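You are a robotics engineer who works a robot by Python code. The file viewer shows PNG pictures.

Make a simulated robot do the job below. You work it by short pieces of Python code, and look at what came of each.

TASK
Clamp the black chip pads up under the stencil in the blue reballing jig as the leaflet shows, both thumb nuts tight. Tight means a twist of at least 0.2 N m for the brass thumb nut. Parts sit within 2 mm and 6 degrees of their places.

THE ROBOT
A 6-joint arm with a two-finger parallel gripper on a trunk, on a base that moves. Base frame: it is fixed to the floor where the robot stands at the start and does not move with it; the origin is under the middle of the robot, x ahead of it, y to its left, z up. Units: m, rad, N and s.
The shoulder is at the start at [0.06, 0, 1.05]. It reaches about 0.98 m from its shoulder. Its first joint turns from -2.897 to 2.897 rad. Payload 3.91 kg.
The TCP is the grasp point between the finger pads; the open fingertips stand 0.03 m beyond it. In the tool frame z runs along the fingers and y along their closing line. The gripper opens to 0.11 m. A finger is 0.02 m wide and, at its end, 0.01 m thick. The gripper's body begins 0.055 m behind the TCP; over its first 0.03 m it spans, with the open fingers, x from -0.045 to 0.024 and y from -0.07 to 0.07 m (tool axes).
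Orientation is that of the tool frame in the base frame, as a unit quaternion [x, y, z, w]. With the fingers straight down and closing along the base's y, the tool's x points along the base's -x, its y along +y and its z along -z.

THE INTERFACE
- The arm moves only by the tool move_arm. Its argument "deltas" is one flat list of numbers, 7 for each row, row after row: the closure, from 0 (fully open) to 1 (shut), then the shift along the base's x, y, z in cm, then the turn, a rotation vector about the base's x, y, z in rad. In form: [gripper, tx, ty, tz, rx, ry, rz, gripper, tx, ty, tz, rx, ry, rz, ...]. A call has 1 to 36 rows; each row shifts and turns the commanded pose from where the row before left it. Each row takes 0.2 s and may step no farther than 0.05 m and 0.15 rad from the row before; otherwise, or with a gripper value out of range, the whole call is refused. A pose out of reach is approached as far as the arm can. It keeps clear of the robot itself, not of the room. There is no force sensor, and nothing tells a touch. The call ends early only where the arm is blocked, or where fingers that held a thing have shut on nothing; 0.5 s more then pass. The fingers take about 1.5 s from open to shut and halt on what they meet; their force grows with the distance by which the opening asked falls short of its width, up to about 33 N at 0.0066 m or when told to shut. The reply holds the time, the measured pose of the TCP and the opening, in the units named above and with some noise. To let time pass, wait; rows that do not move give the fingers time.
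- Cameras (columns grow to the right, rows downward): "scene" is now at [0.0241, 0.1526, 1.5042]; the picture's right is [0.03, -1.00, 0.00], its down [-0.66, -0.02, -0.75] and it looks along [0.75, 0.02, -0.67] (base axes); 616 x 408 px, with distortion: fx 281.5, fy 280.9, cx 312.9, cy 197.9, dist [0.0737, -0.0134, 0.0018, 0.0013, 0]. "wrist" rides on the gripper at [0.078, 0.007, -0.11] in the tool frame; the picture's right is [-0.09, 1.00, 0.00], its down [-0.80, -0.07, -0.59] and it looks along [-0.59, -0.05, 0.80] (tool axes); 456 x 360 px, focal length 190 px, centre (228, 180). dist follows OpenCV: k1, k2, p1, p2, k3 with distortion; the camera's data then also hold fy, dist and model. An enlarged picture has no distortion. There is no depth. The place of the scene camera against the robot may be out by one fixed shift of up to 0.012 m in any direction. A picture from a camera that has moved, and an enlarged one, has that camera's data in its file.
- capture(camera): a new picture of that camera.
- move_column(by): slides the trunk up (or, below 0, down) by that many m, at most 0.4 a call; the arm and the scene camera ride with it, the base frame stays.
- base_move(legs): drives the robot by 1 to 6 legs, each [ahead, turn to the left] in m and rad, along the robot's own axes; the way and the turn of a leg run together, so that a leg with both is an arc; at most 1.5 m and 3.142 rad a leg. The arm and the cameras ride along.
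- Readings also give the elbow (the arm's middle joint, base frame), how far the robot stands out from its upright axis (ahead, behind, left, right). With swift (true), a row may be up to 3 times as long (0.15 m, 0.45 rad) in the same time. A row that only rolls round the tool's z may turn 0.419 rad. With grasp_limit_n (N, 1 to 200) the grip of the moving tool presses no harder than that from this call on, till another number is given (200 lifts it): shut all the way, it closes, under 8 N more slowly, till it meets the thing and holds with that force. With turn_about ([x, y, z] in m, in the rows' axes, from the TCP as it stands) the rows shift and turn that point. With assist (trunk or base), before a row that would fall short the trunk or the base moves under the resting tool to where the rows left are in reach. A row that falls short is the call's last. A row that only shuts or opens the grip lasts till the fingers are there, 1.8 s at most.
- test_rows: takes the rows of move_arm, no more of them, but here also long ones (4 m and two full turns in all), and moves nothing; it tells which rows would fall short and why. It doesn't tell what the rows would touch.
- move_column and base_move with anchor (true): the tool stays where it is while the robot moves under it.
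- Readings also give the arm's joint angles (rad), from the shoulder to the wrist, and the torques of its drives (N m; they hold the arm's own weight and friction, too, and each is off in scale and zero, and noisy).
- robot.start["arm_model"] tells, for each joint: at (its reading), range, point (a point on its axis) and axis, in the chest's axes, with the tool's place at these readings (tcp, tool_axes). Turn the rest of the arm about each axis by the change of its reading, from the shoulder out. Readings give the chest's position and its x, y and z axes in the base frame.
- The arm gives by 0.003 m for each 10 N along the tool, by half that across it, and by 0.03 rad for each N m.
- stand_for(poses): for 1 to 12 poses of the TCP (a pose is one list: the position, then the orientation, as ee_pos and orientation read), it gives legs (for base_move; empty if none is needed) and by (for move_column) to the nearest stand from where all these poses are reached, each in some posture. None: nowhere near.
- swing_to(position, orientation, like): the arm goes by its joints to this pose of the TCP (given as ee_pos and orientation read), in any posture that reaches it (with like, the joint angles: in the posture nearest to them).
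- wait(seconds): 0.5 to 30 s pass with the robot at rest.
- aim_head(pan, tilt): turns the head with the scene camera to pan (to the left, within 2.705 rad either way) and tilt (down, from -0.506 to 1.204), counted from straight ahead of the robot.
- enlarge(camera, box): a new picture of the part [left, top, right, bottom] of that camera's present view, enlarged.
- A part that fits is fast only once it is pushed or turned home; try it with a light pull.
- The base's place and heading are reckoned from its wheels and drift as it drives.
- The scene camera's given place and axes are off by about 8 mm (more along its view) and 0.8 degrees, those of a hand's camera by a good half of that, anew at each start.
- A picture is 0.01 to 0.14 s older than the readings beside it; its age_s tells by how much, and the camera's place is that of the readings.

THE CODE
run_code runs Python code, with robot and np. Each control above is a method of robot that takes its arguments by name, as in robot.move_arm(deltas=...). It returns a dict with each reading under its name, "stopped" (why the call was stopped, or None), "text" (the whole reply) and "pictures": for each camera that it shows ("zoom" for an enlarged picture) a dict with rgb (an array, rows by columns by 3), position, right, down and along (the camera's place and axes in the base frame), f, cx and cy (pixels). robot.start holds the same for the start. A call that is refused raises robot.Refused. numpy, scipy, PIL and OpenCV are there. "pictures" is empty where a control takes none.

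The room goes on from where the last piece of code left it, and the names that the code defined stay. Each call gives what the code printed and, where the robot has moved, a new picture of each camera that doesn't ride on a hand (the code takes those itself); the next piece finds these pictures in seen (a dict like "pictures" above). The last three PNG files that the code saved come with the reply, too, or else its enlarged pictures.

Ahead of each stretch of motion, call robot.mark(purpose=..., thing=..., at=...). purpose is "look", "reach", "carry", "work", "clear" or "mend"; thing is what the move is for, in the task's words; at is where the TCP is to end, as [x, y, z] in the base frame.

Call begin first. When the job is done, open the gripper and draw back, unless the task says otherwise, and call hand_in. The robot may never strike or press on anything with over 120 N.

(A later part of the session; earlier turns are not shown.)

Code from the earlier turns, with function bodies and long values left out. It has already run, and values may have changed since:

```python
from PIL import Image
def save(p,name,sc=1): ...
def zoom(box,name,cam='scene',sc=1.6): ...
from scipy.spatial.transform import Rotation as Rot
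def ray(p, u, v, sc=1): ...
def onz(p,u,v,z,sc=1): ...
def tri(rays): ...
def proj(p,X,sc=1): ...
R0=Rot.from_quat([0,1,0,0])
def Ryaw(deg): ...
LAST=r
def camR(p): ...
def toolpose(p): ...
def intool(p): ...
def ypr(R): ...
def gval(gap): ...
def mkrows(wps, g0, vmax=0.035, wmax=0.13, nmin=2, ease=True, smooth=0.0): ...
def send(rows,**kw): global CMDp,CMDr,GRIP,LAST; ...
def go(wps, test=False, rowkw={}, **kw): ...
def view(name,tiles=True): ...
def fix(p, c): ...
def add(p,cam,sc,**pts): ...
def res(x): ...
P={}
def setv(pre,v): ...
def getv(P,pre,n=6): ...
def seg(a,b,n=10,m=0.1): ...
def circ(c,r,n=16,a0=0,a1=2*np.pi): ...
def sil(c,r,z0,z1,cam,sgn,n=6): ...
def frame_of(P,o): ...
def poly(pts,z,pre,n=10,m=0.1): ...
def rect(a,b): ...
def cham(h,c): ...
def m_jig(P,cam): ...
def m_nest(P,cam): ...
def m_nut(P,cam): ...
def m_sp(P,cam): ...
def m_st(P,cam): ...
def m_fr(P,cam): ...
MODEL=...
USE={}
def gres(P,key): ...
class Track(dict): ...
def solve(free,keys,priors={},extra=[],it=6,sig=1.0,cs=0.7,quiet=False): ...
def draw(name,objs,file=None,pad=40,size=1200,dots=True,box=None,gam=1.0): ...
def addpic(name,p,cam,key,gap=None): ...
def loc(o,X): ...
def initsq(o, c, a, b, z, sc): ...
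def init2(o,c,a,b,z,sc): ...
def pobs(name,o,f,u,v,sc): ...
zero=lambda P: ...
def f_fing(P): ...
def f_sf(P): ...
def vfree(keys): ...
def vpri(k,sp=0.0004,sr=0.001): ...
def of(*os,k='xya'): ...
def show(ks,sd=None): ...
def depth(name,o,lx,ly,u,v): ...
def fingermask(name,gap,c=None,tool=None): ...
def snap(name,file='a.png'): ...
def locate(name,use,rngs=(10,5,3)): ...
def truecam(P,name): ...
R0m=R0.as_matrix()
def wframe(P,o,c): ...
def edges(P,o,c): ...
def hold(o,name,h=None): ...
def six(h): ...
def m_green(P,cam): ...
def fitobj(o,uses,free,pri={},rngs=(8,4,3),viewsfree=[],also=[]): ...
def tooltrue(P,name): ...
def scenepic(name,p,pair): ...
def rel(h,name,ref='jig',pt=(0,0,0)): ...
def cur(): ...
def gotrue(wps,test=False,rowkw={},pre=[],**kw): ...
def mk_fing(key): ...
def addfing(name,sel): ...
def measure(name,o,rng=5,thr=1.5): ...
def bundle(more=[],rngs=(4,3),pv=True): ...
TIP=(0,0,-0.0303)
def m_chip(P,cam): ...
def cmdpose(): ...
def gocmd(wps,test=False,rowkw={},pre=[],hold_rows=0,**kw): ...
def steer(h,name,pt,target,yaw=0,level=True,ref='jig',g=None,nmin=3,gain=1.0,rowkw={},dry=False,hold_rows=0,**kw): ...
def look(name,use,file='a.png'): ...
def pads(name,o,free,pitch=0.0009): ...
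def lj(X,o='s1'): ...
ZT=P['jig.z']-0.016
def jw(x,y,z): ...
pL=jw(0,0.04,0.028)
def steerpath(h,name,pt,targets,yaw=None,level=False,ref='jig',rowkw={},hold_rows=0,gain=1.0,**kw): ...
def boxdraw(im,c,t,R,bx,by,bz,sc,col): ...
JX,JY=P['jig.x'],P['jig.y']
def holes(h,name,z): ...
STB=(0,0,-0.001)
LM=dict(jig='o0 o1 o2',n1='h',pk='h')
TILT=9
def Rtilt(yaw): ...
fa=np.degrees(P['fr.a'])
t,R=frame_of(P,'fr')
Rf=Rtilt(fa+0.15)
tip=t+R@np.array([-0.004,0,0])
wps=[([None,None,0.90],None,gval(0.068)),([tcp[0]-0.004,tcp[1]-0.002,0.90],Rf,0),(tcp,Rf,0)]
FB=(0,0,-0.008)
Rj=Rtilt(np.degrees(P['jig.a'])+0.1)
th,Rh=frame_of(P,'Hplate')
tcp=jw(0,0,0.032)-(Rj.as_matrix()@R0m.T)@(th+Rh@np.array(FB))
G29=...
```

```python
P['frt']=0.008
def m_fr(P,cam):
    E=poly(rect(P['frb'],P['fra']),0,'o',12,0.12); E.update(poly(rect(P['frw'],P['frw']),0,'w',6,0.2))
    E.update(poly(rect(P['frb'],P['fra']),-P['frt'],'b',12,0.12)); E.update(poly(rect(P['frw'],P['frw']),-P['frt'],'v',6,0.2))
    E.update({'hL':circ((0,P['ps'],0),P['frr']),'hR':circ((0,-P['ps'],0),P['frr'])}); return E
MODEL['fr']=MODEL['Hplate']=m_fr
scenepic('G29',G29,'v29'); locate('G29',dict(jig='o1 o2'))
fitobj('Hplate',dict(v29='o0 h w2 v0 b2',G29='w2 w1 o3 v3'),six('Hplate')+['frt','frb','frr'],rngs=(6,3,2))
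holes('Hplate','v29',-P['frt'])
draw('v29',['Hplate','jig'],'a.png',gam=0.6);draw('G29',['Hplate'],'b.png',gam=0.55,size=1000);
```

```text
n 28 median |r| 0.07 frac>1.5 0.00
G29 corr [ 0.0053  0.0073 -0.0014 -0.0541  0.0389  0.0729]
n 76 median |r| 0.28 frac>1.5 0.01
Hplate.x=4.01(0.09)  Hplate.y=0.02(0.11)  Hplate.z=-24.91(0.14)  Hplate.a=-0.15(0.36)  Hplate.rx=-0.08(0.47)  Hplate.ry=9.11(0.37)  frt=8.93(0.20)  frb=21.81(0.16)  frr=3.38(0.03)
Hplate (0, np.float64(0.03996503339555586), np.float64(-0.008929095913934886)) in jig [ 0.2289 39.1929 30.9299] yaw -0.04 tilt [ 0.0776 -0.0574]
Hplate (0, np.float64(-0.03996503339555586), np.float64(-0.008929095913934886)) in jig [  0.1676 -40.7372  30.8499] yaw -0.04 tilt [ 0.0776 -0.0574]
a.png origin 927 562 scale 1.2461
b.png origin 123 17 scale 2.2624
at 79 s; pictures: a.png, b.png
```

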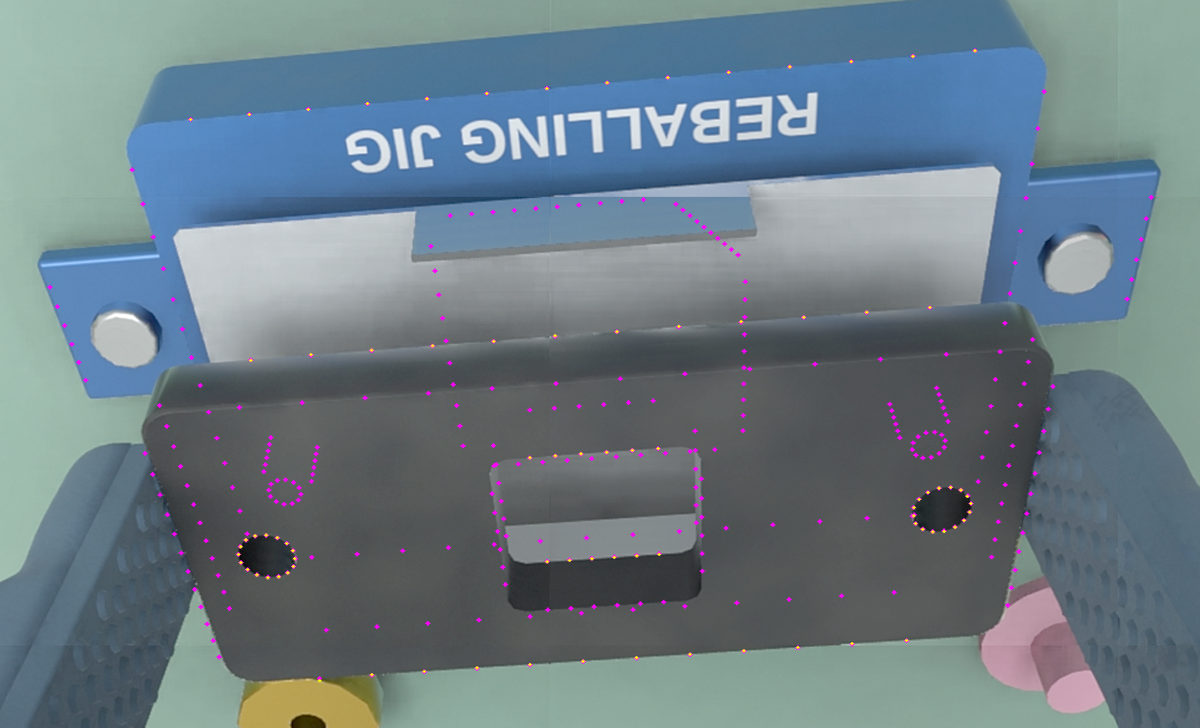

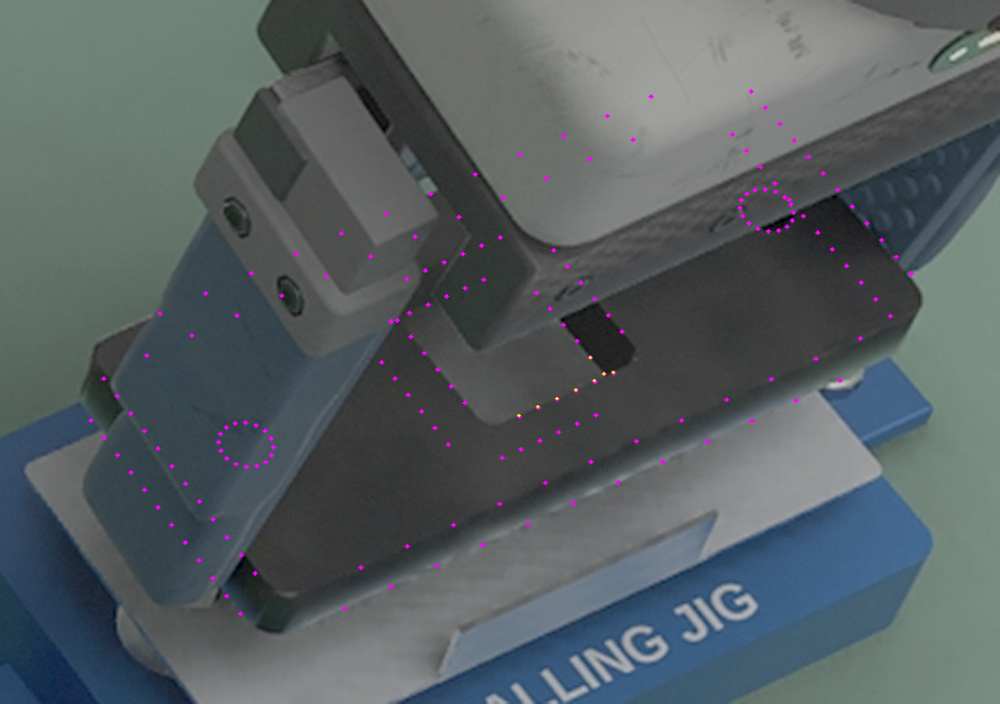

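```python
fitobj('Hplate',dict(v29='o0 h w2 v0 b2 w1 w3 w0',G29='w2'),six('Hplate')+['frt','frb','frr','frw'],rngs=(3,2))
holes('Hplate','v29',-P['frt']);FB=(0,0,-P['frt'])
steer('Hplate','v29',FB,(0,0,0.0285),level=False,hold_rows=1)
LM2=dict(jig='o2',n1='h',n2='h',pk='h',red='o')
look('v30',LM2,None);holes('Hplate','v30',-P['frt'])
G30=zoom([357,158,423,202],'b.png',sc=1.3)
```

```text
n 91 median |r| 0.25 frac>1.5 0.02
Hplate.x=4.01(0.10)  Hplate.y=0.01(0.04)  Hplate.z=-24.90(0.15)  Hplate.a=-0.14(0.18)  Hplate.rx=-0.06(0.24)  Hplate.ry=8.87(0.37)  frt=9.02(0.18)  frb=21.72(0.15)  frr=3.38(0.03)  frw=12.00(0.05)
Hplate (0, np.float64(0.03996503339555586), np.float64(-0.00901799916650276)) in jig [ 0.2557 39.1855 30.8588] yaw -0.03 tilt [-0.1557 -0.0716]
Hplate (0, np.float64(-0.03996503339555586), np.float64(-0.00901799916650276)) in jig [  0.2118 -40.7445  30.7589] yaw -0.03 tilt [-0.1557 -0.0716]
steer [-0.4703  0.659  -2.3088] [-0.      0.      0.0317]
t 80.1 stop None gap 0.1 
 camTCP [ 0.7009 -0.1505  0.8755] yaw 18.92 [8.4249 3.1383] 
 ee [ 0.7011 -0.1519  0.8764] yaw 18.83 [8.4206 3.0183] 
 cmd [ 0.699  -0.1509  0.8758] yaw 18.87 [8.4815 2.8982] 
 q [-0.002, 0.398, 0.0, 2.335, 0.328, 0.298, -0.942] 
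 tq [0.64, -17.45, -0.37, -5.3, -0.07, -0.12, -0.06] trunk [-0.475, 0.135]
n 118 median |r| 0.13 frac>1.5 0.00
v30 corr [-1.0202 -0.979   1.2909 -0.2249 -0.5705 -1.0169]
 true TCP [ 699.8902 -151.5203  876.7626] (np.float64(18.835533718601713), array([8.4494, 3.0571]))
 true-cmd [ 0.8418 -0.655   0.9398] {'jig': 14, 'n1': 20, 'n2': 20, 'pk': 14, 'red': 50}
Hplate (0, np.float64(0.03996503339555586), np.float64(-0.00901799916650276)) in jig [ 0.5552 40.4107 28.6562] yaw -0.03 tilt [-0.1462 -0.1034]
Hplate (0, np.float64(-0.03996503339555586), np.float64(-0.00901799916650276)) in jig [  0.5103 -39.5192  28.5119] yaw -0.03 tilt [-0.1462 -0.1034]
at 80 s; pictures: scene, b.png
```

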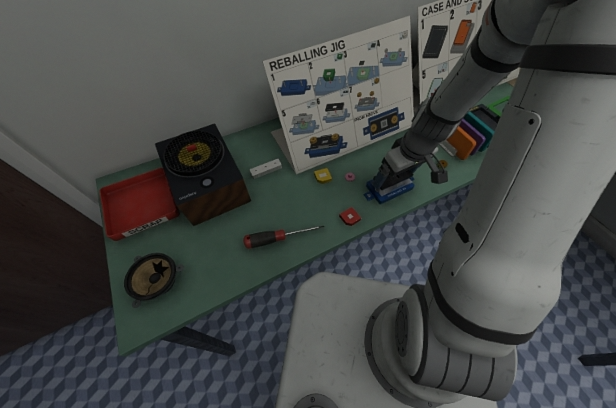

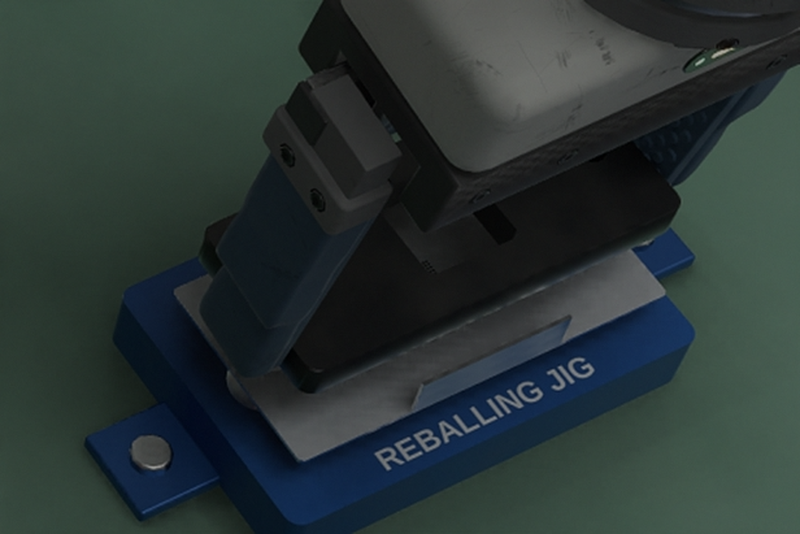

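```python
steerpath('Hplate','v30',FB,[((0.0001,0.0001,0.0280),1),((0.0001,0.0001,0.0235),4)])
look('v31',LM2,None)
fitobj('Hplate',dict(v31='o0 h w2 b2'),['Hplate.x','Hplate.z','Hplate.rx','Hplate.ry'],rngs=(6,3,2));holes('Hplate','v31',-P['frt'])
draw('v31',['Hplate','jig'],'a.png',gam=0.6,dots=False,size=1000);
```

```text
steer [-0.2988 -0.4664 -0.5841] [-0.  0.  0.]
steer [-0.2988 -0.4664 -5.0841] [-0.  0.  0.]
t 81.3 stop None gap 0.1 
 camTCP [ 0.6991 -0.1515  0.8712] yaw 18.88 [8.4048 3.0329] 
 ee [ 0.7006 -0.1525  0.8718] yaw 18.83 [8.4395 2.9056] 
 cmd [ 0.6987 -0.1513  0.8707] yaw 18.87 [8.4815 2.8982] 
 q [0.002, 0.41, 0.0, 2.335, 0.34, 0.288, -0.96] 
 tq [0.59, -17.35, -0.35, -4.77, 0.08, -0.23, -0.14] trunk [-0.475, 0.135]
n 118 median |r| 0.13 frac>1.5 0.00
v31 corr [ 0.9967 -0.9547  1.4102  1.0382 -1.275   0.1949]
 true TCP [ 700.1904 -152.5455  872.603 ] (np.float64(18.8552698831518), array([8.4655, 3.0334]))
 true-cmd [ 1.4407 -1.2138  1.8642] {'jig': 14, 'n1': 20, 'n2': 20, 'pk': 14, 'red': 50}
n 62 median |r| 0.17 frac>1.5 0.00
Hplate.x=3.94(0.09)  Hplate.z=-24.79(0.15)  Hplate.rx=-0.03(0.07)  Hplate.ry=9.06(0.17)
Hplate (0, np.float64(0.03996503339555586), np.float64(-0.00901799916650276)) in jig [ 0.3791 39.3326 24.5897] yaw -0.01 tilt [ 0.034  -0.1035]
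Hplate (0, np.float64(-0.03996503339555586), np.float64(-0.00901799916650276)) in jig [  0.3619 -40.5974  24.4452] yaw -0.01 tilt [ 0.034  -0.1035]
a.png origin 917 579 scale 1.0152
at 81 s; pictures: scene, a.png
```

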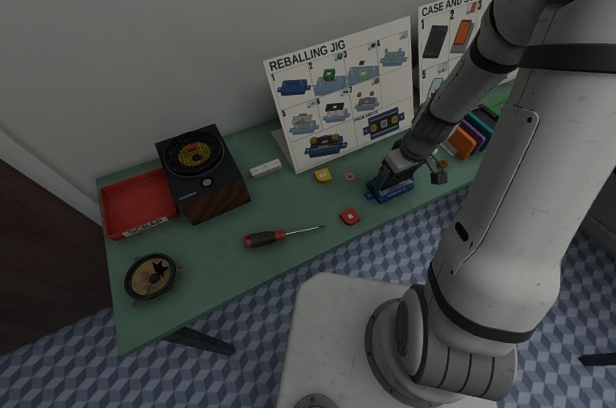

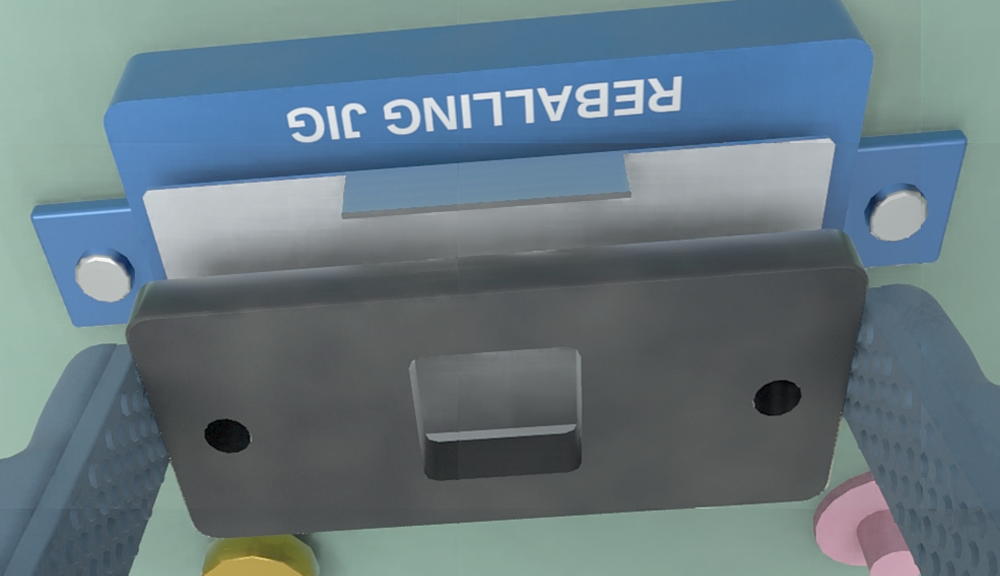

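```python
steerpath('Hplate','v31',FB,[((0,-0.0001,0.0225),1),((0,-0.0001,0.0115),3),((0,-0.0001,0.0092),2)])
look('v32',LM2,None)
fitobj('Hplate',dict(v32='o0 w2 b2 w1 w3'),['Hplate.x','Hplate.ry'],rngs=(6,3,2));holes('Hplate','v32',-P['frt'])
draw('v32',['Hplate','jig'],'a.png',gam=0.6,dots=False,size=1000);G32=zoom([357,158,423,202],'b.png',sc=1.3)
# nut orientation (12 flats)
P['nutR']=0.0126
for o,vs in (('n1',['v16','v17','v18','v11','v3']),('n2',['v15','v29','v1','v31'])):
    best=[]
    for a in range(0,30,3):
        P[o+'.a']=np.radians(a);e=[]
        for v in vs[:2]: USE[(v,o)]='o';measure(v,o,rng=6);e+=list(gres(P,(v,o)))
        e=np.array(e);best.append((np.mean(np.minimum(abs(e-np.median(e)),2)),a))
    print(o,np.round(best,2).tolist());P[o+'.a']=np.radians(min(best)[1])
    fitobj(o,{v:'' for v in vs},[o+'.x',o+'.y',o+'.a','nutR'],rngs=(5,3,2))
a=draw('v15',['n2'],size=600);b=draw('v3',['n1'],size=600,pad=60);h=min(a.shape[0],b.shape[0]);Image.fromarray(np.hstack([a[:h],b[:h]])).save('c.png')
```

```text
steer [-0.5218  0.3852 -2.0175] [-0. -0.  0.]
steer [ -0.5218   0.3852 -13.0175] [-0. -0.  0.]
steer [ -0.5218   0.3852 -15.3175] [-0. -0.  0.]
t 82.8 stop None gap 0.1 
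 camTCP [ 0.6977 -0.1522  0.8563] yaw 18.94 [8.4874 2.989 ] 
 ee [ 0.7001 -0.1517  0.8574] yaw 18.83 [8.4585 2.7929] 
 cmd [ 0.6982 -0.1509  0.8554] yaw 18.87 [8.4815 2.8982] 
 q [0.0, 0.449, 0.0, 2.34, 0.396, 0.244, -1.016] 
 tq [1.17, -16.13, -0.29, -4.76, 0.08, -0.12, -0.19] trunk [-0.475, 0.135]
n 92 median |r| 0.10 frac>1.5 0.00
v32 corr [ 1.2097  0.5678  0.7353  1.0012 -0.4974 -1.043 ]
 true TCP [ 698.925  -151.7208  857.0439] (np.float64(18.846897382506825), array([8.5078, 2.9769]))
 true-cmd [ 0.6971 -0.7743  1.6226] {'jig': 14, 'n1': 10, 'n2': 20, 'pk': 4, 'red': 44}
n 34 median |r| 0.18 frac>1.5 0.09
Hplate.x=3.95(0.05)  Hplate.ry=9.04(0.18)
Hplate (0, np.float64(0.03996503339555586), np.float64(-0.00901799916650276)) in jig [-0.5204 40.4804  8.989 ] yaw -0.03 tilt [-0.0122 -0.0378]
Hplate (0, np.float64(-0.03996503339555586), np.float64(-0.00901799916650276)) in jig [ -0.5565 -39.4496   8.9362] yaw -0.03 tilt [-0.0122 -0.0378]
a.png origin 889 638 scale 0.9662
n1 [[0.5, 0.0], [0.7, 3.0], [0.69, 6.0], [0.76, 9.0], [0.8, 12.0], [0.73, 15.0], [0.74, 18.0], [0.68, 21.0], [0.43, 24.0], [0.31, 27.0]]
n 272 median |r| 0.17 frac>1.5 0.04
n1.x=800.29(0.02)  n1.y=-177.91(0.02)  n1.a=26.77(0.68)  nutR=12.65(0.02)
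n2 [[0.87, 0.0], [0.92, 3.0], [0.88, 6.0], [0.89, 9.0], [0.85, 12.0], [0.68, 15.0], [0.5, 18.0], [0.59, 21.0], [0.79, 24.0], [0.88, 27.0]]
n 220 median |r| 0.17 frac>1.5 0.05
n2.x=756.66(0.02)  n2.y=-319.49(0.02)  n2.a=18.51(0.79)  nutR=12.64(0.02)
at 83 s; pictures: scene, a.png, b.png, c.png
```

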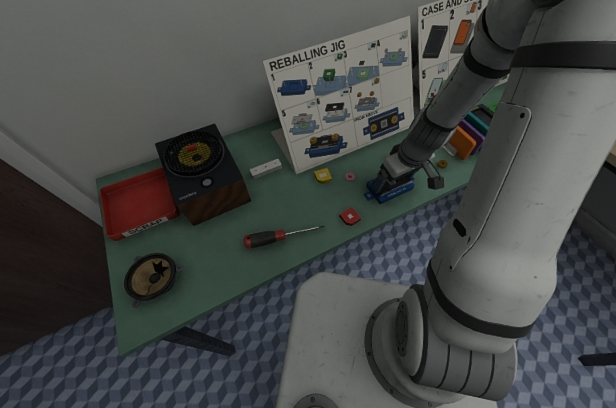

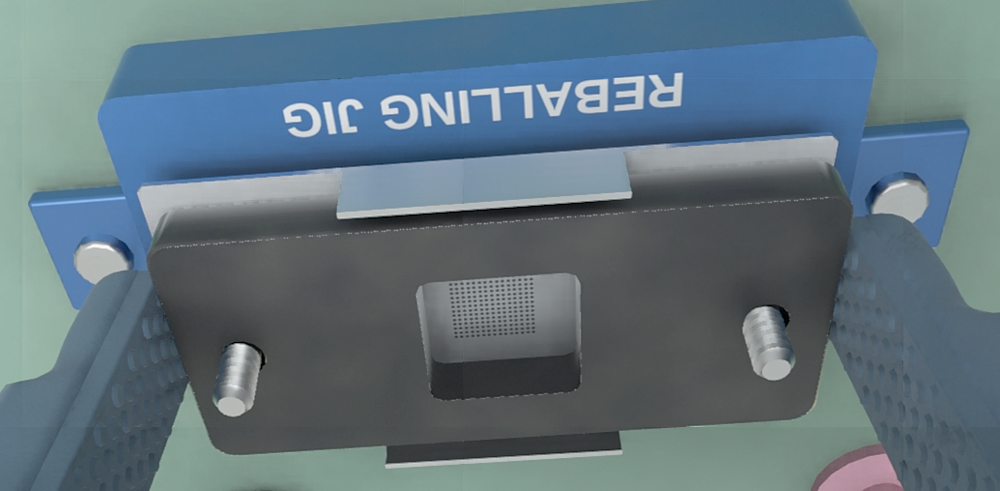

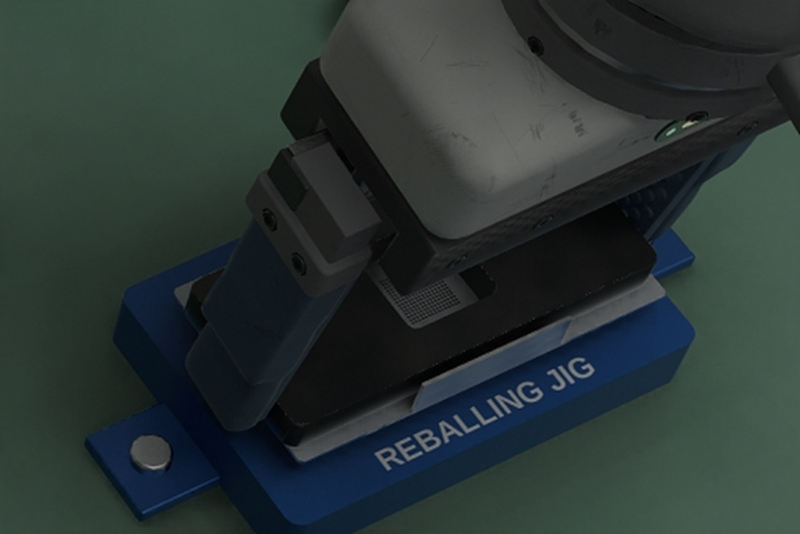

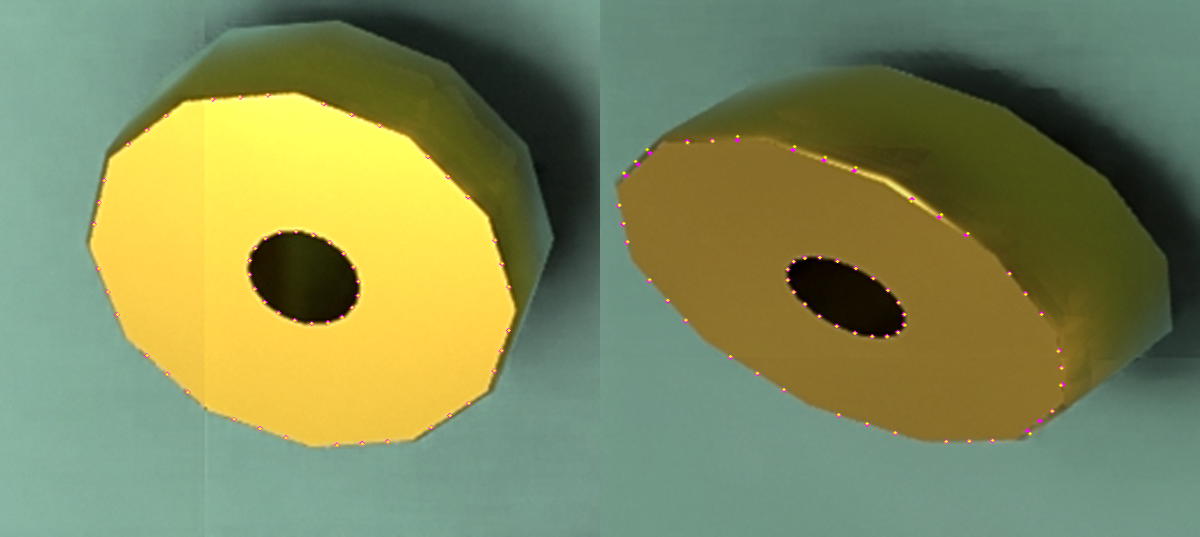

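```python
robot.mark(purpose='clear',thing='black clamp frame',at=[0.699,-0.152,0.857])
send([[0,0,0,0,0,0,0]])
nx,ny,na=P['n1.x'],P['n1.y'],np.degrees(P['n1.a'])+60
OFF=np.array([0.0,-0.0006,0.0008])
zN=P['nutz']-0.0078+0.0303
robot.mark(purpose='reach',thing='brass thumb nut',at=[nx,ny,zN])
gocmd([([None,None,0.897],None,0),([nx,ny,0.885],na,gval(0.042)),([nx,ny,zN],na,gval(0.038))],rowkw=dict(vmax=0.022,wmax=0.14,smooth=0.6))
look('v33',dict(jig='o0',n1='',n2='',pk='h'))
rel('Hand','v33','n1',TIP)
G33=zoom([357,150,423,205],'b.png',sc=1.6)
```

```text
t 83.6 stop None gap 0.1099 
 camTCP [ 0.6994 -0.1526  0.8564] yaw 18.83 [8.5133 2.9679] 
 ee [ 0.6998 -0.1512  0.8566] yaw 18.83 [8.4585 2.7929] 
 cmd [ 0.6982 -0.1509  0.8554] yaw 18.87 [8.4815 2.8982] 
 q [0.0, 0.45, 0.0, 2.34, 0.398, 0.243, -1.016] 
 tq [0.69, -18.1, -0.32, -4.7, -0.08, -0.01, -0.05] trunk [-0.475, 0.135]
t 87.0 stop None gap 0.0394 
 camTCP [ 0.8017 -0.1758  0.8348] yaw 86.77 [-0.0329 -0.0534] 
 ee [ 0.8022 -0.1783  0.8344] yaw 86.76 [-0.162   0.0046] 
 cmd [ 0.8003 -0.1773  0.8339] yaw 86.87 [ 0. -0.] 
 q [-0.051, 0.677, 0.0, 1.923, -0.002, 0.541, -1.768] 
 tq [0.67, -24.05, -0.36, -5.47, -0.06, -0.07, -0.05] trunk [-0.475, 0.135]
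n 60 median |r| 0.21 frac>1.5 0.07
v33 corr [-0.2972 -2.0222  0.1823 -0.0736  0.0275  1.1454]
 true TCP [ 801.5234 -177.8201  835.0035] (np.float64(86.80421883777647), array([-0.0473, -0.1133]))
 true-cmd [ 1.2358 -0.5099  1.0783] {'jig': 4, 'n1': 56, 'n2': 0, 'pk': 0}
Hand (0, 0, -0.0303) in n1 [ 1.0947 -0.5183 -7.5216] yaw 60.04 tilt [0.0932 0.0798]
at 87 s; pictures: scene, a.png, b.png
```

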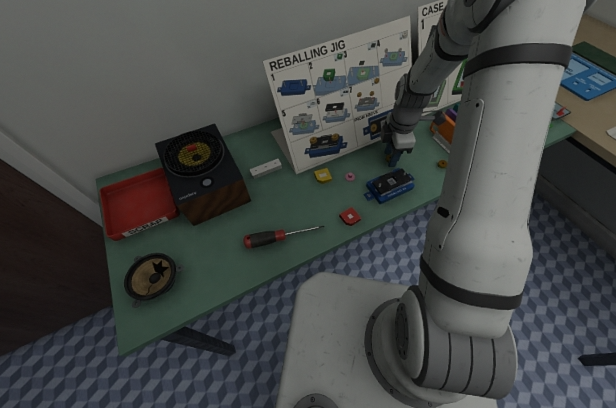

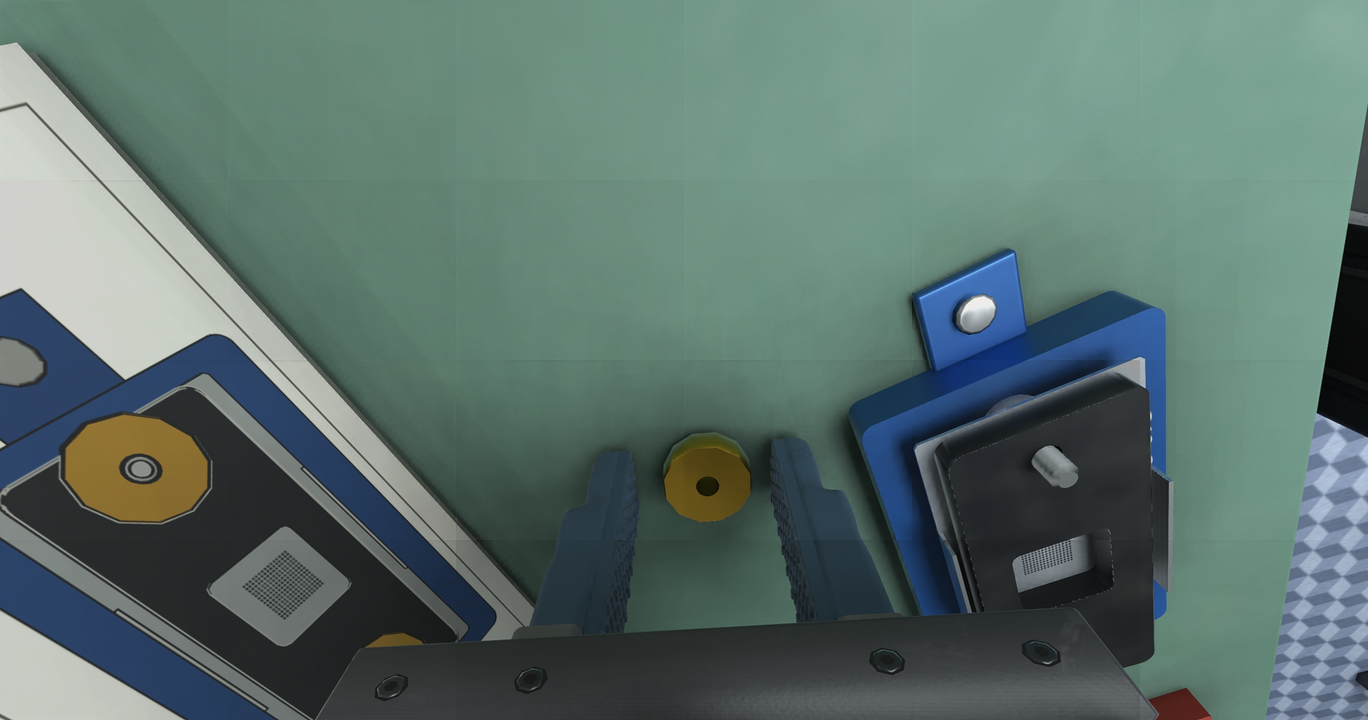

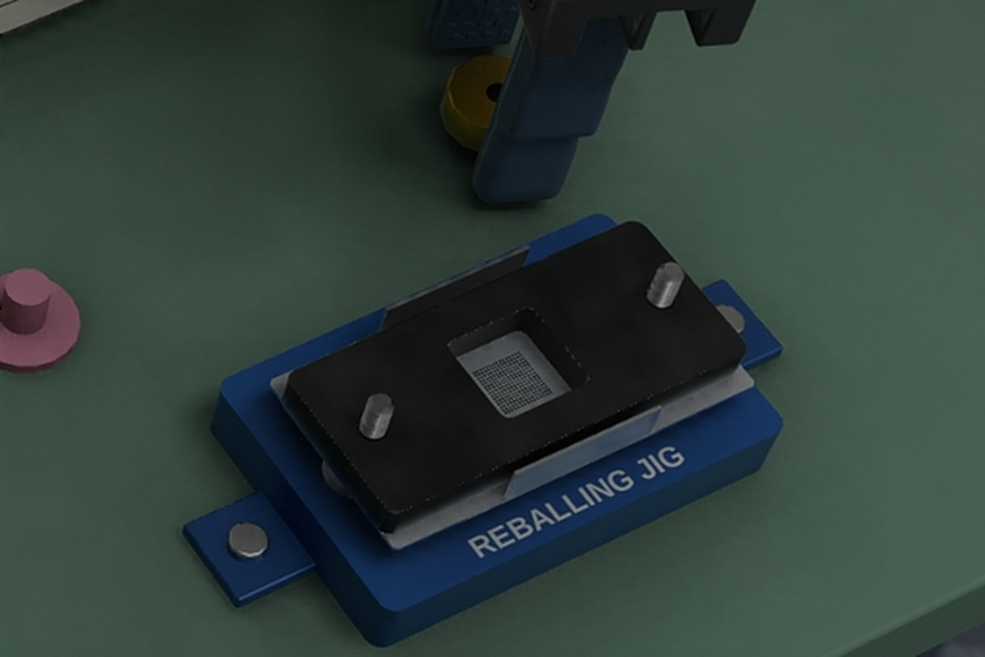

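```python
locate('v33',dict(jig='o0 o3 topR',n1=''),rngs=(5,3,2))
scenepic('G33',G33,'v33');locate('G33',dict(jig='o1 o2 top'))
X=jw(-0.0005,0.0004,0.018);P.update({'frj.x':X[0],'frj.y':X[1],'frj.z':X[2],'frj.a':P['jig.a']});MODEL['frj']=m_fr
fitobj('frj',dict(v33='o2 w3 w0',G33='o3 w1 w2'),['frj.x','frj.y','frj.z','frj.a'],rngs=(5,3,2));rel('frj','v33')
hold('n1','v33');P['Hn1.y']=0
send([[1,0,0,0,0,0,0]],grasp_limit_n=25)
OFF=np.array([0.0,-0.0007,0.0013])
robot.mark(purpose='carry',thing='brass thumb nut',at=[pL[0],pL[1],0.877])
if 0.022<LAST['finger_gap']<0.027:
    gocmd([([None,None,0.868],na+8,1),([0.765,-0.156,0.897],na+30,1),([pL[0],pL[1],0.897],156,1),([pL[0],pL[1],0.882],156,1)],rowkw=dict(vmax=0.022,wmax=0.14,smooth=0.5),hold_rows=2)
    look('v34',dict(jig='o0',red='o',pk='h'))
    G34=zoom([352,163,406,199],'b.png',sc=1.6)
```

```text
n 89 median |r| 0.14 frac>1.5 0.00
v33 corr [-0.2821 -1.9137 -0.0096  0.193  -0.0992  0.2153]
 true TCP [ 801.5385 -177.7118  834.8117] (np.float64(86.75092896875806), array([-0.0401, -0.0979]))
n 50 median |r| 0.07 frac>1.5 0.04
G33 corr [-0.0199  0.0618 -0.0423 -0.2498  0.0095  0.0696]
n 41 median |r| 0.34 frac>1.5 0.00
frj.x=706.43(0.07)  frj.y=-149.10(0.07)  frj.z=832.82(0.08)  frj.a=18.55(0.16)
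frj (0, 0, 0) in jig [-0.3898  0.5254 17.6243] yaw -0.19 tilt [0. 0.]
Hn1.x=-0.23  Hn1.y=1.22  Hn1.z=-22.59  Hn1.a=-59.98  Hn1.rx=-0.03  Hn1.ry=-0.10
t 88.2 stop None gap 0.0233 
 camTCP [ 0.8016 -0.1758  0.8349] yaw 86.77 [-0.0665 -0.0487] 
 ee [ 0.802  -0.1782  0.8345] yaw 86.76 [-0.162   0.0046] 
 cmd [ 0.8003 -0.1773  0.8339] yaw 86.87 [ 0. -0.] 
 q [-0.051, 0.677, 0.0, 1.923, -0.002, 0.541, -1.768] 
 tq [0.61, -23.68, -0.39, -6.3, -0.07, -0.07, -0.08] trunk [-0.475, 0.135]
t 91.3 stop None gap 0.0232 
 camTCP [ 0.6948 -0.1119  0.8823] yaw 155.94 [0.0477 0.0442] 
 ee [ 0.6959 -0.1114  0.8832] yaw 155.87 [0.272  0.1762] 
 cmd [ 0.6941 -0.1109  0.8807] yaw 156.10 [ 0. -0.] 
 q [-0.145, 0.398, 0.0, 2.295, 0.005, 0.447, -2.887] 
 tq [0.55, -16.58, -0.32, -5.58, -0.04, -0.13, -0.06] trunk [-0.475, 0.135]
n 40 median |r| 0.14 frac>1.5 0.03
v34 corr [ 0.117  -0.0338 -0.0505 -0.0865  0.0654 -0.4613]
 true TCP [ 694.9853 -111.837   882.2218] (np.float64(155.877657488569), array([ 0.0311, -0.0164]))
 true-cmd [ 0.8657 -0.9448  1.5218] {'jig': 14, 'red': 3, 'pk': 23}
at 91 s; pictures: scene, a.png, b.png
```

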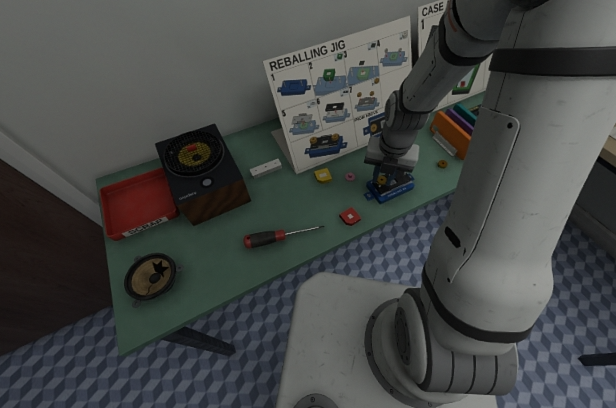

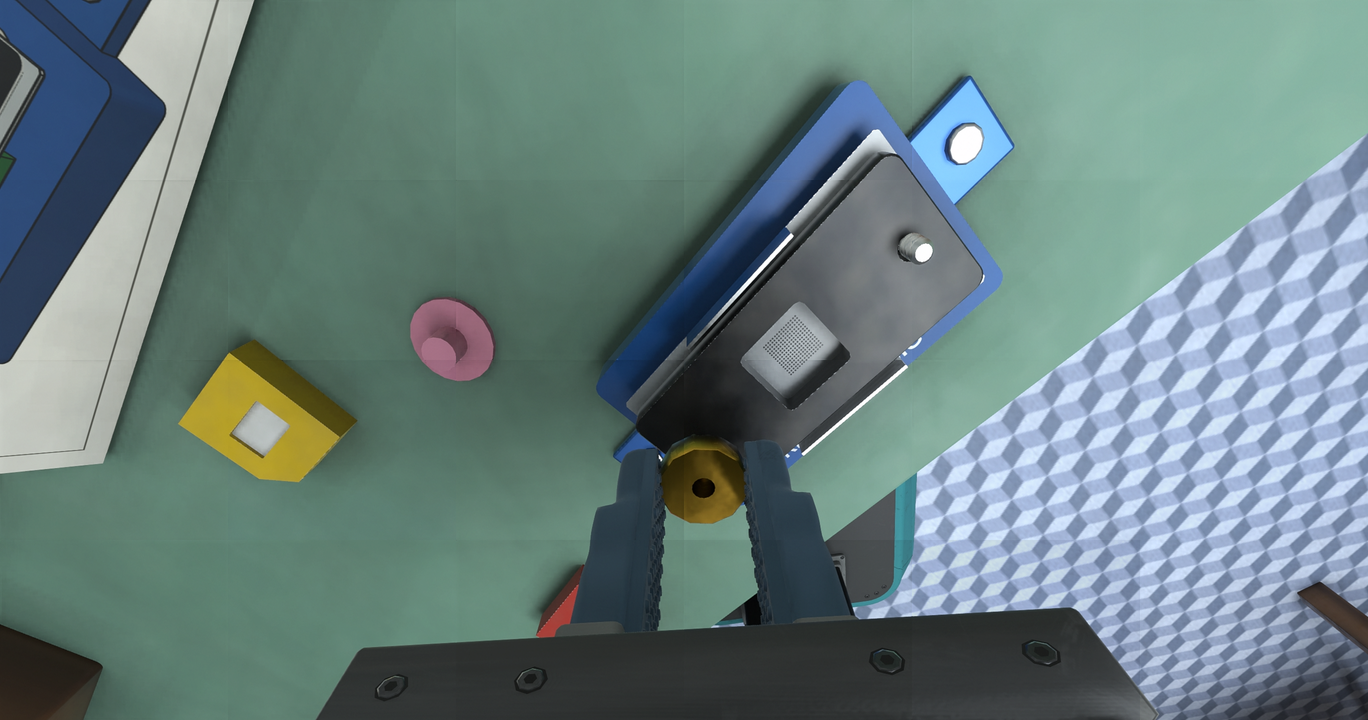

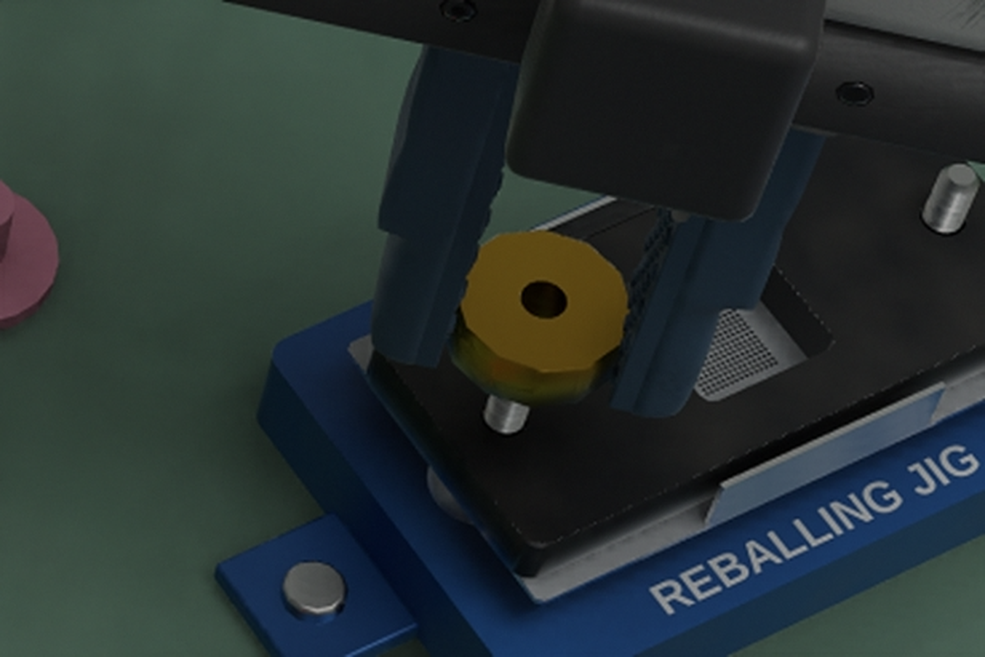

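```python
LM3=dict(jig='o0 o3 topR',pk='h',yellow='o')
locate('v34',LM3,rngs=(5,3,2))
scenepic('G34',G34,'v34');locate('G34',dict(jig='o1 o2 topR'))
fitobj('Hn1',dict(v34='',G34=''),six('Hn1'),rngs=(6,3,2),pri={'Hn1.rx':(0,0.005),'Hn1.ry':(0,0.005)})
NB=(0,0,-0.013);rel('Hn1','v34','jig',NB)
draw('v34',['Hn1'],'a.png',size=700,gam=0.7);draw('G34',['Hn1'],'b.png',size=700,gam=0.7,pad=60);
```

```text
n 113 median |r| 0.09 frac>1.5 0.01
v34 corr [ 0.1021 -0.1082 -0.1764  1.9712 -0.177  -1.5277]
 true TCP [ 694.9705 -111.9115  882.0962] (np.float64(155.81651543515474), array([0.0451, 0.1014]))
n 20 median |r| 0.05 frac>1.5 0.00
G34 corr [-0.0198  0.0261  0.0044 -0.1322 -0.0995  0.0322]
n 81 median |r| 0.20 frac>1.5 0.01
Hn1.x=-0.34(0.03)  Hn1.y=0.07(0.04)  Hn1.z=-21.58(0.05)  Hn1.a=-66.40(1.33)  Hn1.rx=-0.03(0.26)  Hn1.ry=-0.10(0.20)
Hn1 (0, 0, -0.013) in jig [ 0.9327 39.2098 32.314 ] yaw 70.68 tilt [-0.0241 -0.1714]
a.png origin 1281 859 scale 2.7778
b.png origin 226 84 scale 3.0837
at 91 s; pictures: a.png, b.png
```

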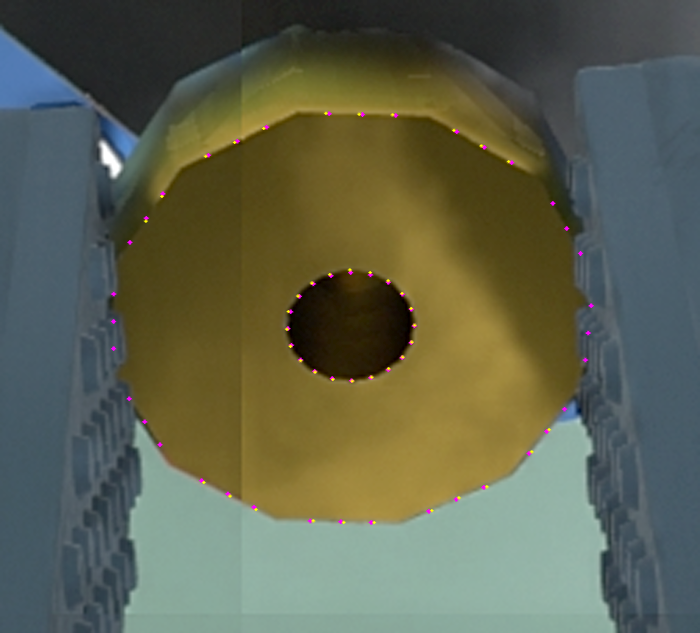

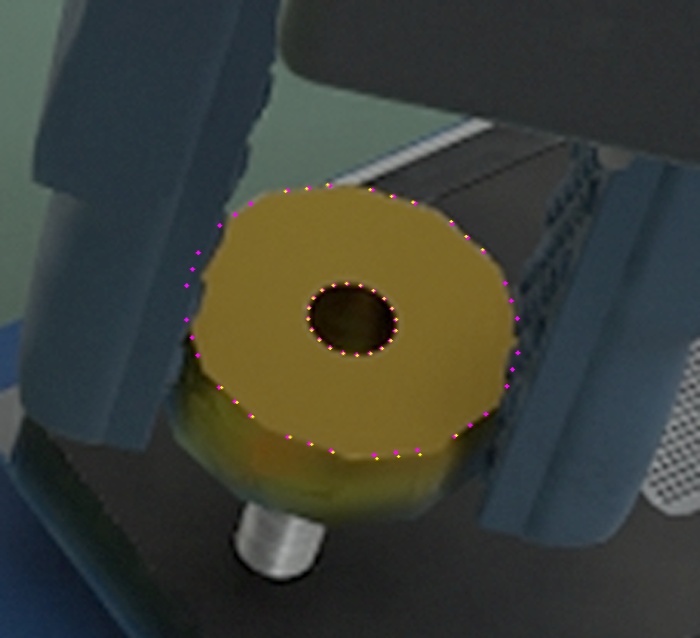

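```python
keep=dict(P);fitobj('Hn1',dict(v34='',G34=''),six('Hn1'),rngs=(2,));P.update(keep)
steer('Hn1','v34',NB,(0,0.03997,0.0283),yaw=None,level=False,hold_rows=1)
def nutlook(i,h,use,box,suse,fit=True):
    v,g='v%d'%i,'G%d'%i
    look(v,use,None);G=zoom(box,'b.png',sc=1.5);scenepic(g,G,v);locate(g,suse,rngs=(4,3))
    if fit: fitobj(h,{v:'',g:''},[h+'.x',h+'.y',h+'.z',h+'.a'],rngs=(6,3,2),pri={h+'.z':(P[h+'.z'],0.001)})
    rel(h,v,'jig',NB);draw(v,[h],'a.png',size=600,gam=0.7,pad=80)
BL=[352,163,406,199];SU=dict(jig='o1 o2')
nutlook(35,'Hn1',LM3,BL,SU)
```

```text
n 81 median |r| 0.19 frac>1.5 0.01
Hn1.x=-0.33(0.03)  Hn1.y=0.08(0.04)  Hn1.z=-21.59(0.05)  Hn1.a=-66.71(1.34)  Hn1.rx=-0.15(0.59)  Hn1.ry=-0.23(0.29)
steer [-1.1274  0.4204 -4.014 ] [-0. -0.  0.]
t 92.2 stop None gap 0.0232 
 camTCP [ 0.6942 -0.1113  0.8784] yaw 155.88 [0.104  0.1186] 
 ee [ 0.6957 -0.1111  0.8793] yaw 155.87 [0.272  0.1762] 
 cmd [ 0.693  -0.1105  0.8767] yaw 156.10 [ 0. -0.] 
 q [-0.145, 0.405, 0.0, 2.299, 0.005, 0.436, -2.887] 
 tq [0.6, -17.68, -0.34, -5.23, -0.05, 0.04, -0.09] trunk [-0.475, 0.135]
n 114 median |r| 0.11 frac>1.5 0.02
v35 corr [ 0.1916 -0.6705  0.0135  1.1965  0.1518 -0.7998]
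 true TCP [ 694.4079 -111.8595  878.3688] (np.float64(155.79841197432162), array([0.0826, 0.1314]))
 true-cmd [ 1.4157 -1.3876  1.6828] {'jig': 40, 'pk': 24, 'yellow': 50}
n 20 median |r| 0.03 frac>1.5 0.00
G35 corr [ 0.0066  0.0428 -0.0022 -0.2126  0.0323  0.0509]
n 81 median |r| 0.19 frac>1.5 0.00
Hn1.x=-0.35(0.03)  Hn1.y=0.06(0.04)  Hn1.z=-21.55(0.05)  Hn1.a=-66.74(1.33)
Hn1 (0, 0, -0.013) in jig [ 0.4665 39.449  28.6189] yaw 70.33 tilt [-0.0692 -0.1877]
a.png origin 1241 819 scale 1.8072
at 92 s; pictures: scene, b.png, a.png
```

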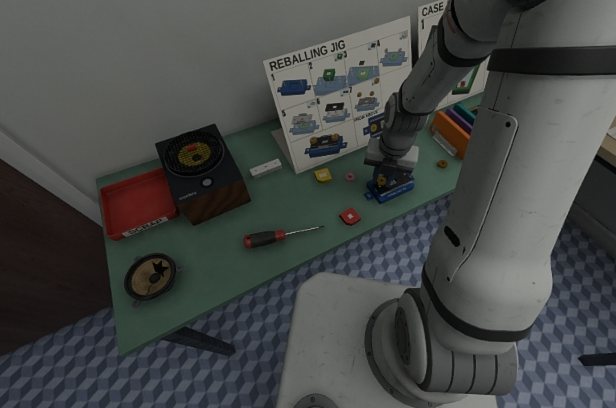

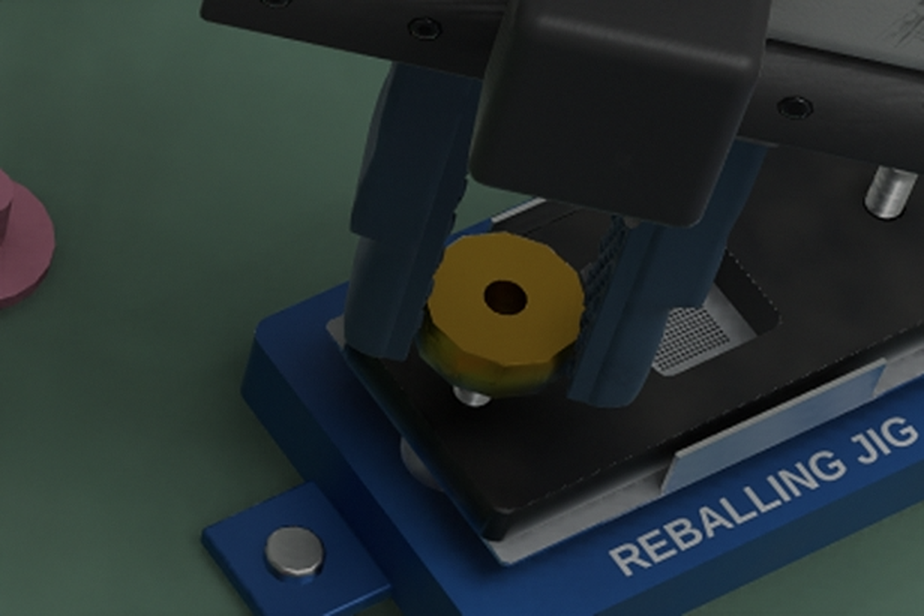

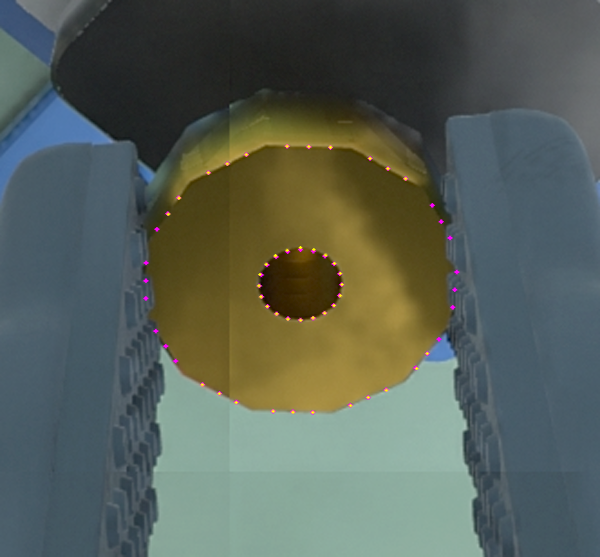

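```python
steerpath('Hn1','v35',NB,[((0.0001,0.0399,0.0280),1),((0.0001,0.0399,0.0252),3)])
nutlook(36,'Hn1',LM3,BL,SU)
```

```text
steer [-0.492   0.3094 -0.6189] [-0.  0.  0.]
steer [-0.492   0.3094 -3.4189] [-0.  0.  0.]
t 93.3 stop None gap 0.0232 
 camTCP [ 0.6928 -0.1117  0.873 ] yaw 155.82 [0.1468 0.2056] 
 ee [ 0.6953 -0.1112  0.8758] yaw 155.87 [0.1599 0.2002] 
 cmd [ 0.6925 -0.1102  0.8733] yaw 156.10 [ 0. -0.] 
 q [-0.147, 0.414, 0.0, 2.302, 0.005, 0.426, -2.887] 
 tq [0.74, -17.18, -0.36, -5.2, 0.0, -0.15, -0.12] trunk [-0.475, 0.135]
n 114 median |r| 0.15 frac>1.5 0.02
v36 corr [ 0.8888  0.3531  2.1028 -0.0809  0.1442  0.0414]
 true TCP [ 693.7235 -111.2037  875.0659] (np.float64(155.7921112091601), array([0.1257, 0.1453]))
 true-cmd [ 1.2232 -1.0412  1.7988] {'jig': 40, 'pk': 24, 'yellow': 50}
n 20 median |r| 0.05 frac>1.5 0.00
G36 corr [-0.0144  0.0427  0.0029 -0.2196 -0.0826  0.0162]
n 81 median |r| 0.18 frac>1.5 0.00
Hn1.x=-0.37(0.03)  Hn1.y=0.06(0.04)  Hn1.z=-21.54(0.05)  Hn1.a=-66.73(1.34)
Hn1 (0, 0, -0.013) in jig [ 0.0675 40.2835 25.3236] yaw 70.33 tilt [-0.1145 -0.187 ]
a.png origin 1241 819 scale 1.8072
at 93 s; pictures: scene, b.png, a.png
```

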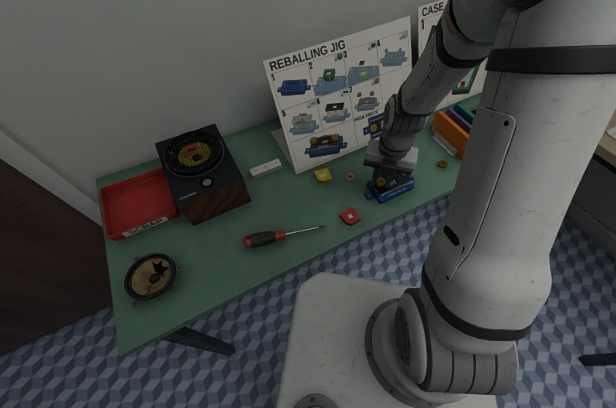

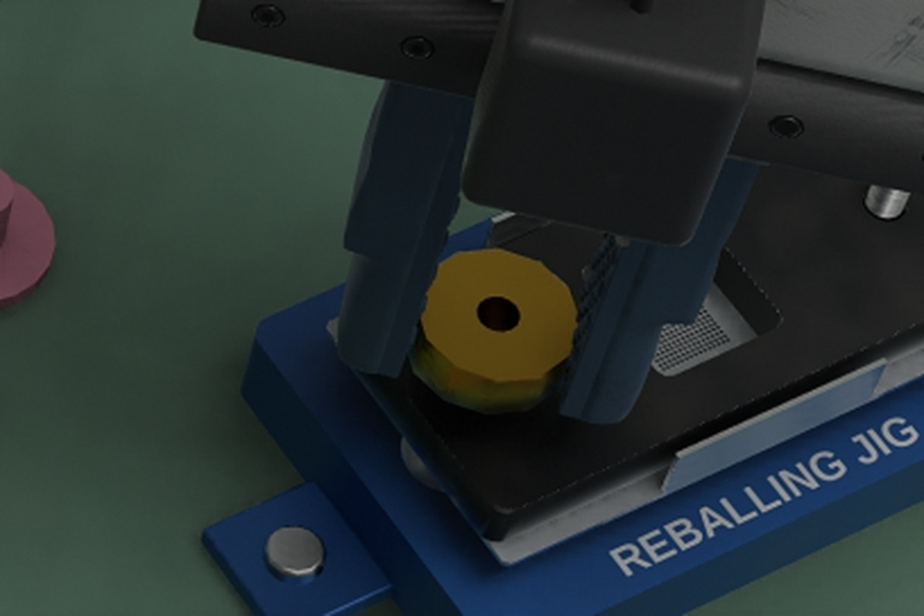

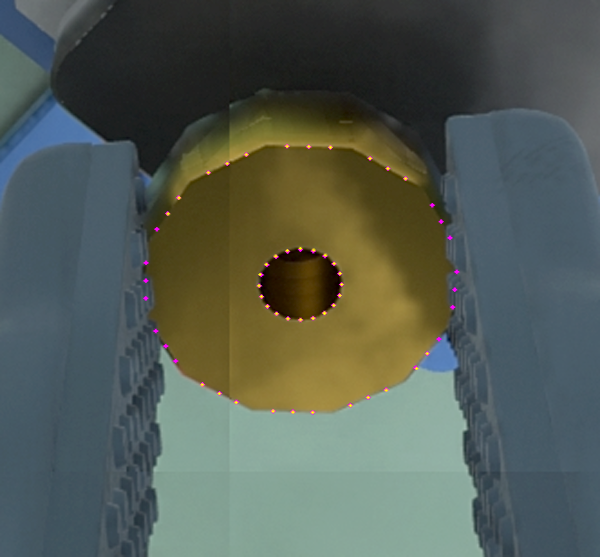

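```python
steerpath('Hn1','v36',NB,[((0.0,0.0401,0.0228),3)])
nutlook(37,'Hn1',LM3,BL,SU)
```

```text
steer [-0.005  -0.1955 -2.5236] [-0.  0.  0.]
t 94.0 stop None gap 0.0233 
 camTCP [ 0.6931 -0.1115  0.8724] yaw 155.75 [-0.0277  0.1123] 
 ee [ 0.695  -0.1115  0.8723] yaw 155.87 [0.0239 0.1121] 
 cmd [ 0.6925 -0.1104  0.8707] yaw 156.10 [ 0. -0.] 
 q [-0.147, 0.421, 0.0, 2.302, 0.003, 0.419, -2.883] 
 tq [0.35, -18.98, -0.23, -5.67, 0.01, -0.31, -0.17] trunk [-0.475, 0.135]
n 114 median |r| 0.13 frac>1.5 0.02
v37 corr [ 0.7995 -0.0015  0.4948  1.3784 -0.6899  1.1814]
 true TCP [ 693.9459 -111.3539  872.9032] (np.float64(155.7872788836948), array([-0.0011,  0.1357]))
 true-cmd [ 1.4507 -0.9959  2.1597] {'jig': 40, 'pk': 24, 'yellow': 50}
n 20 median |r| 0.05 frac>1.5 0.00
G37 corr [-0.002   0.0228  0.0002 -0.1032 -0.0055  0.0387]
n 82 median |r| 0.18 frac>1.5 0.01
Hn1.x=-0.38(0.03)  Hn1.y=0.06(0.04)  Hn1.z=-21.49(0.05)  Hn1.a=-66.83(1.33)
Hn1 (0, 0, -0.013) in jig [ 0.1614 40.0752 23.2087] yaw 70.22 tilt [ 0.0087 -0.2187]
a.png origin 1241 819 scale 1.8072
at 94 s; pictures: scene, b.png, a.png
```

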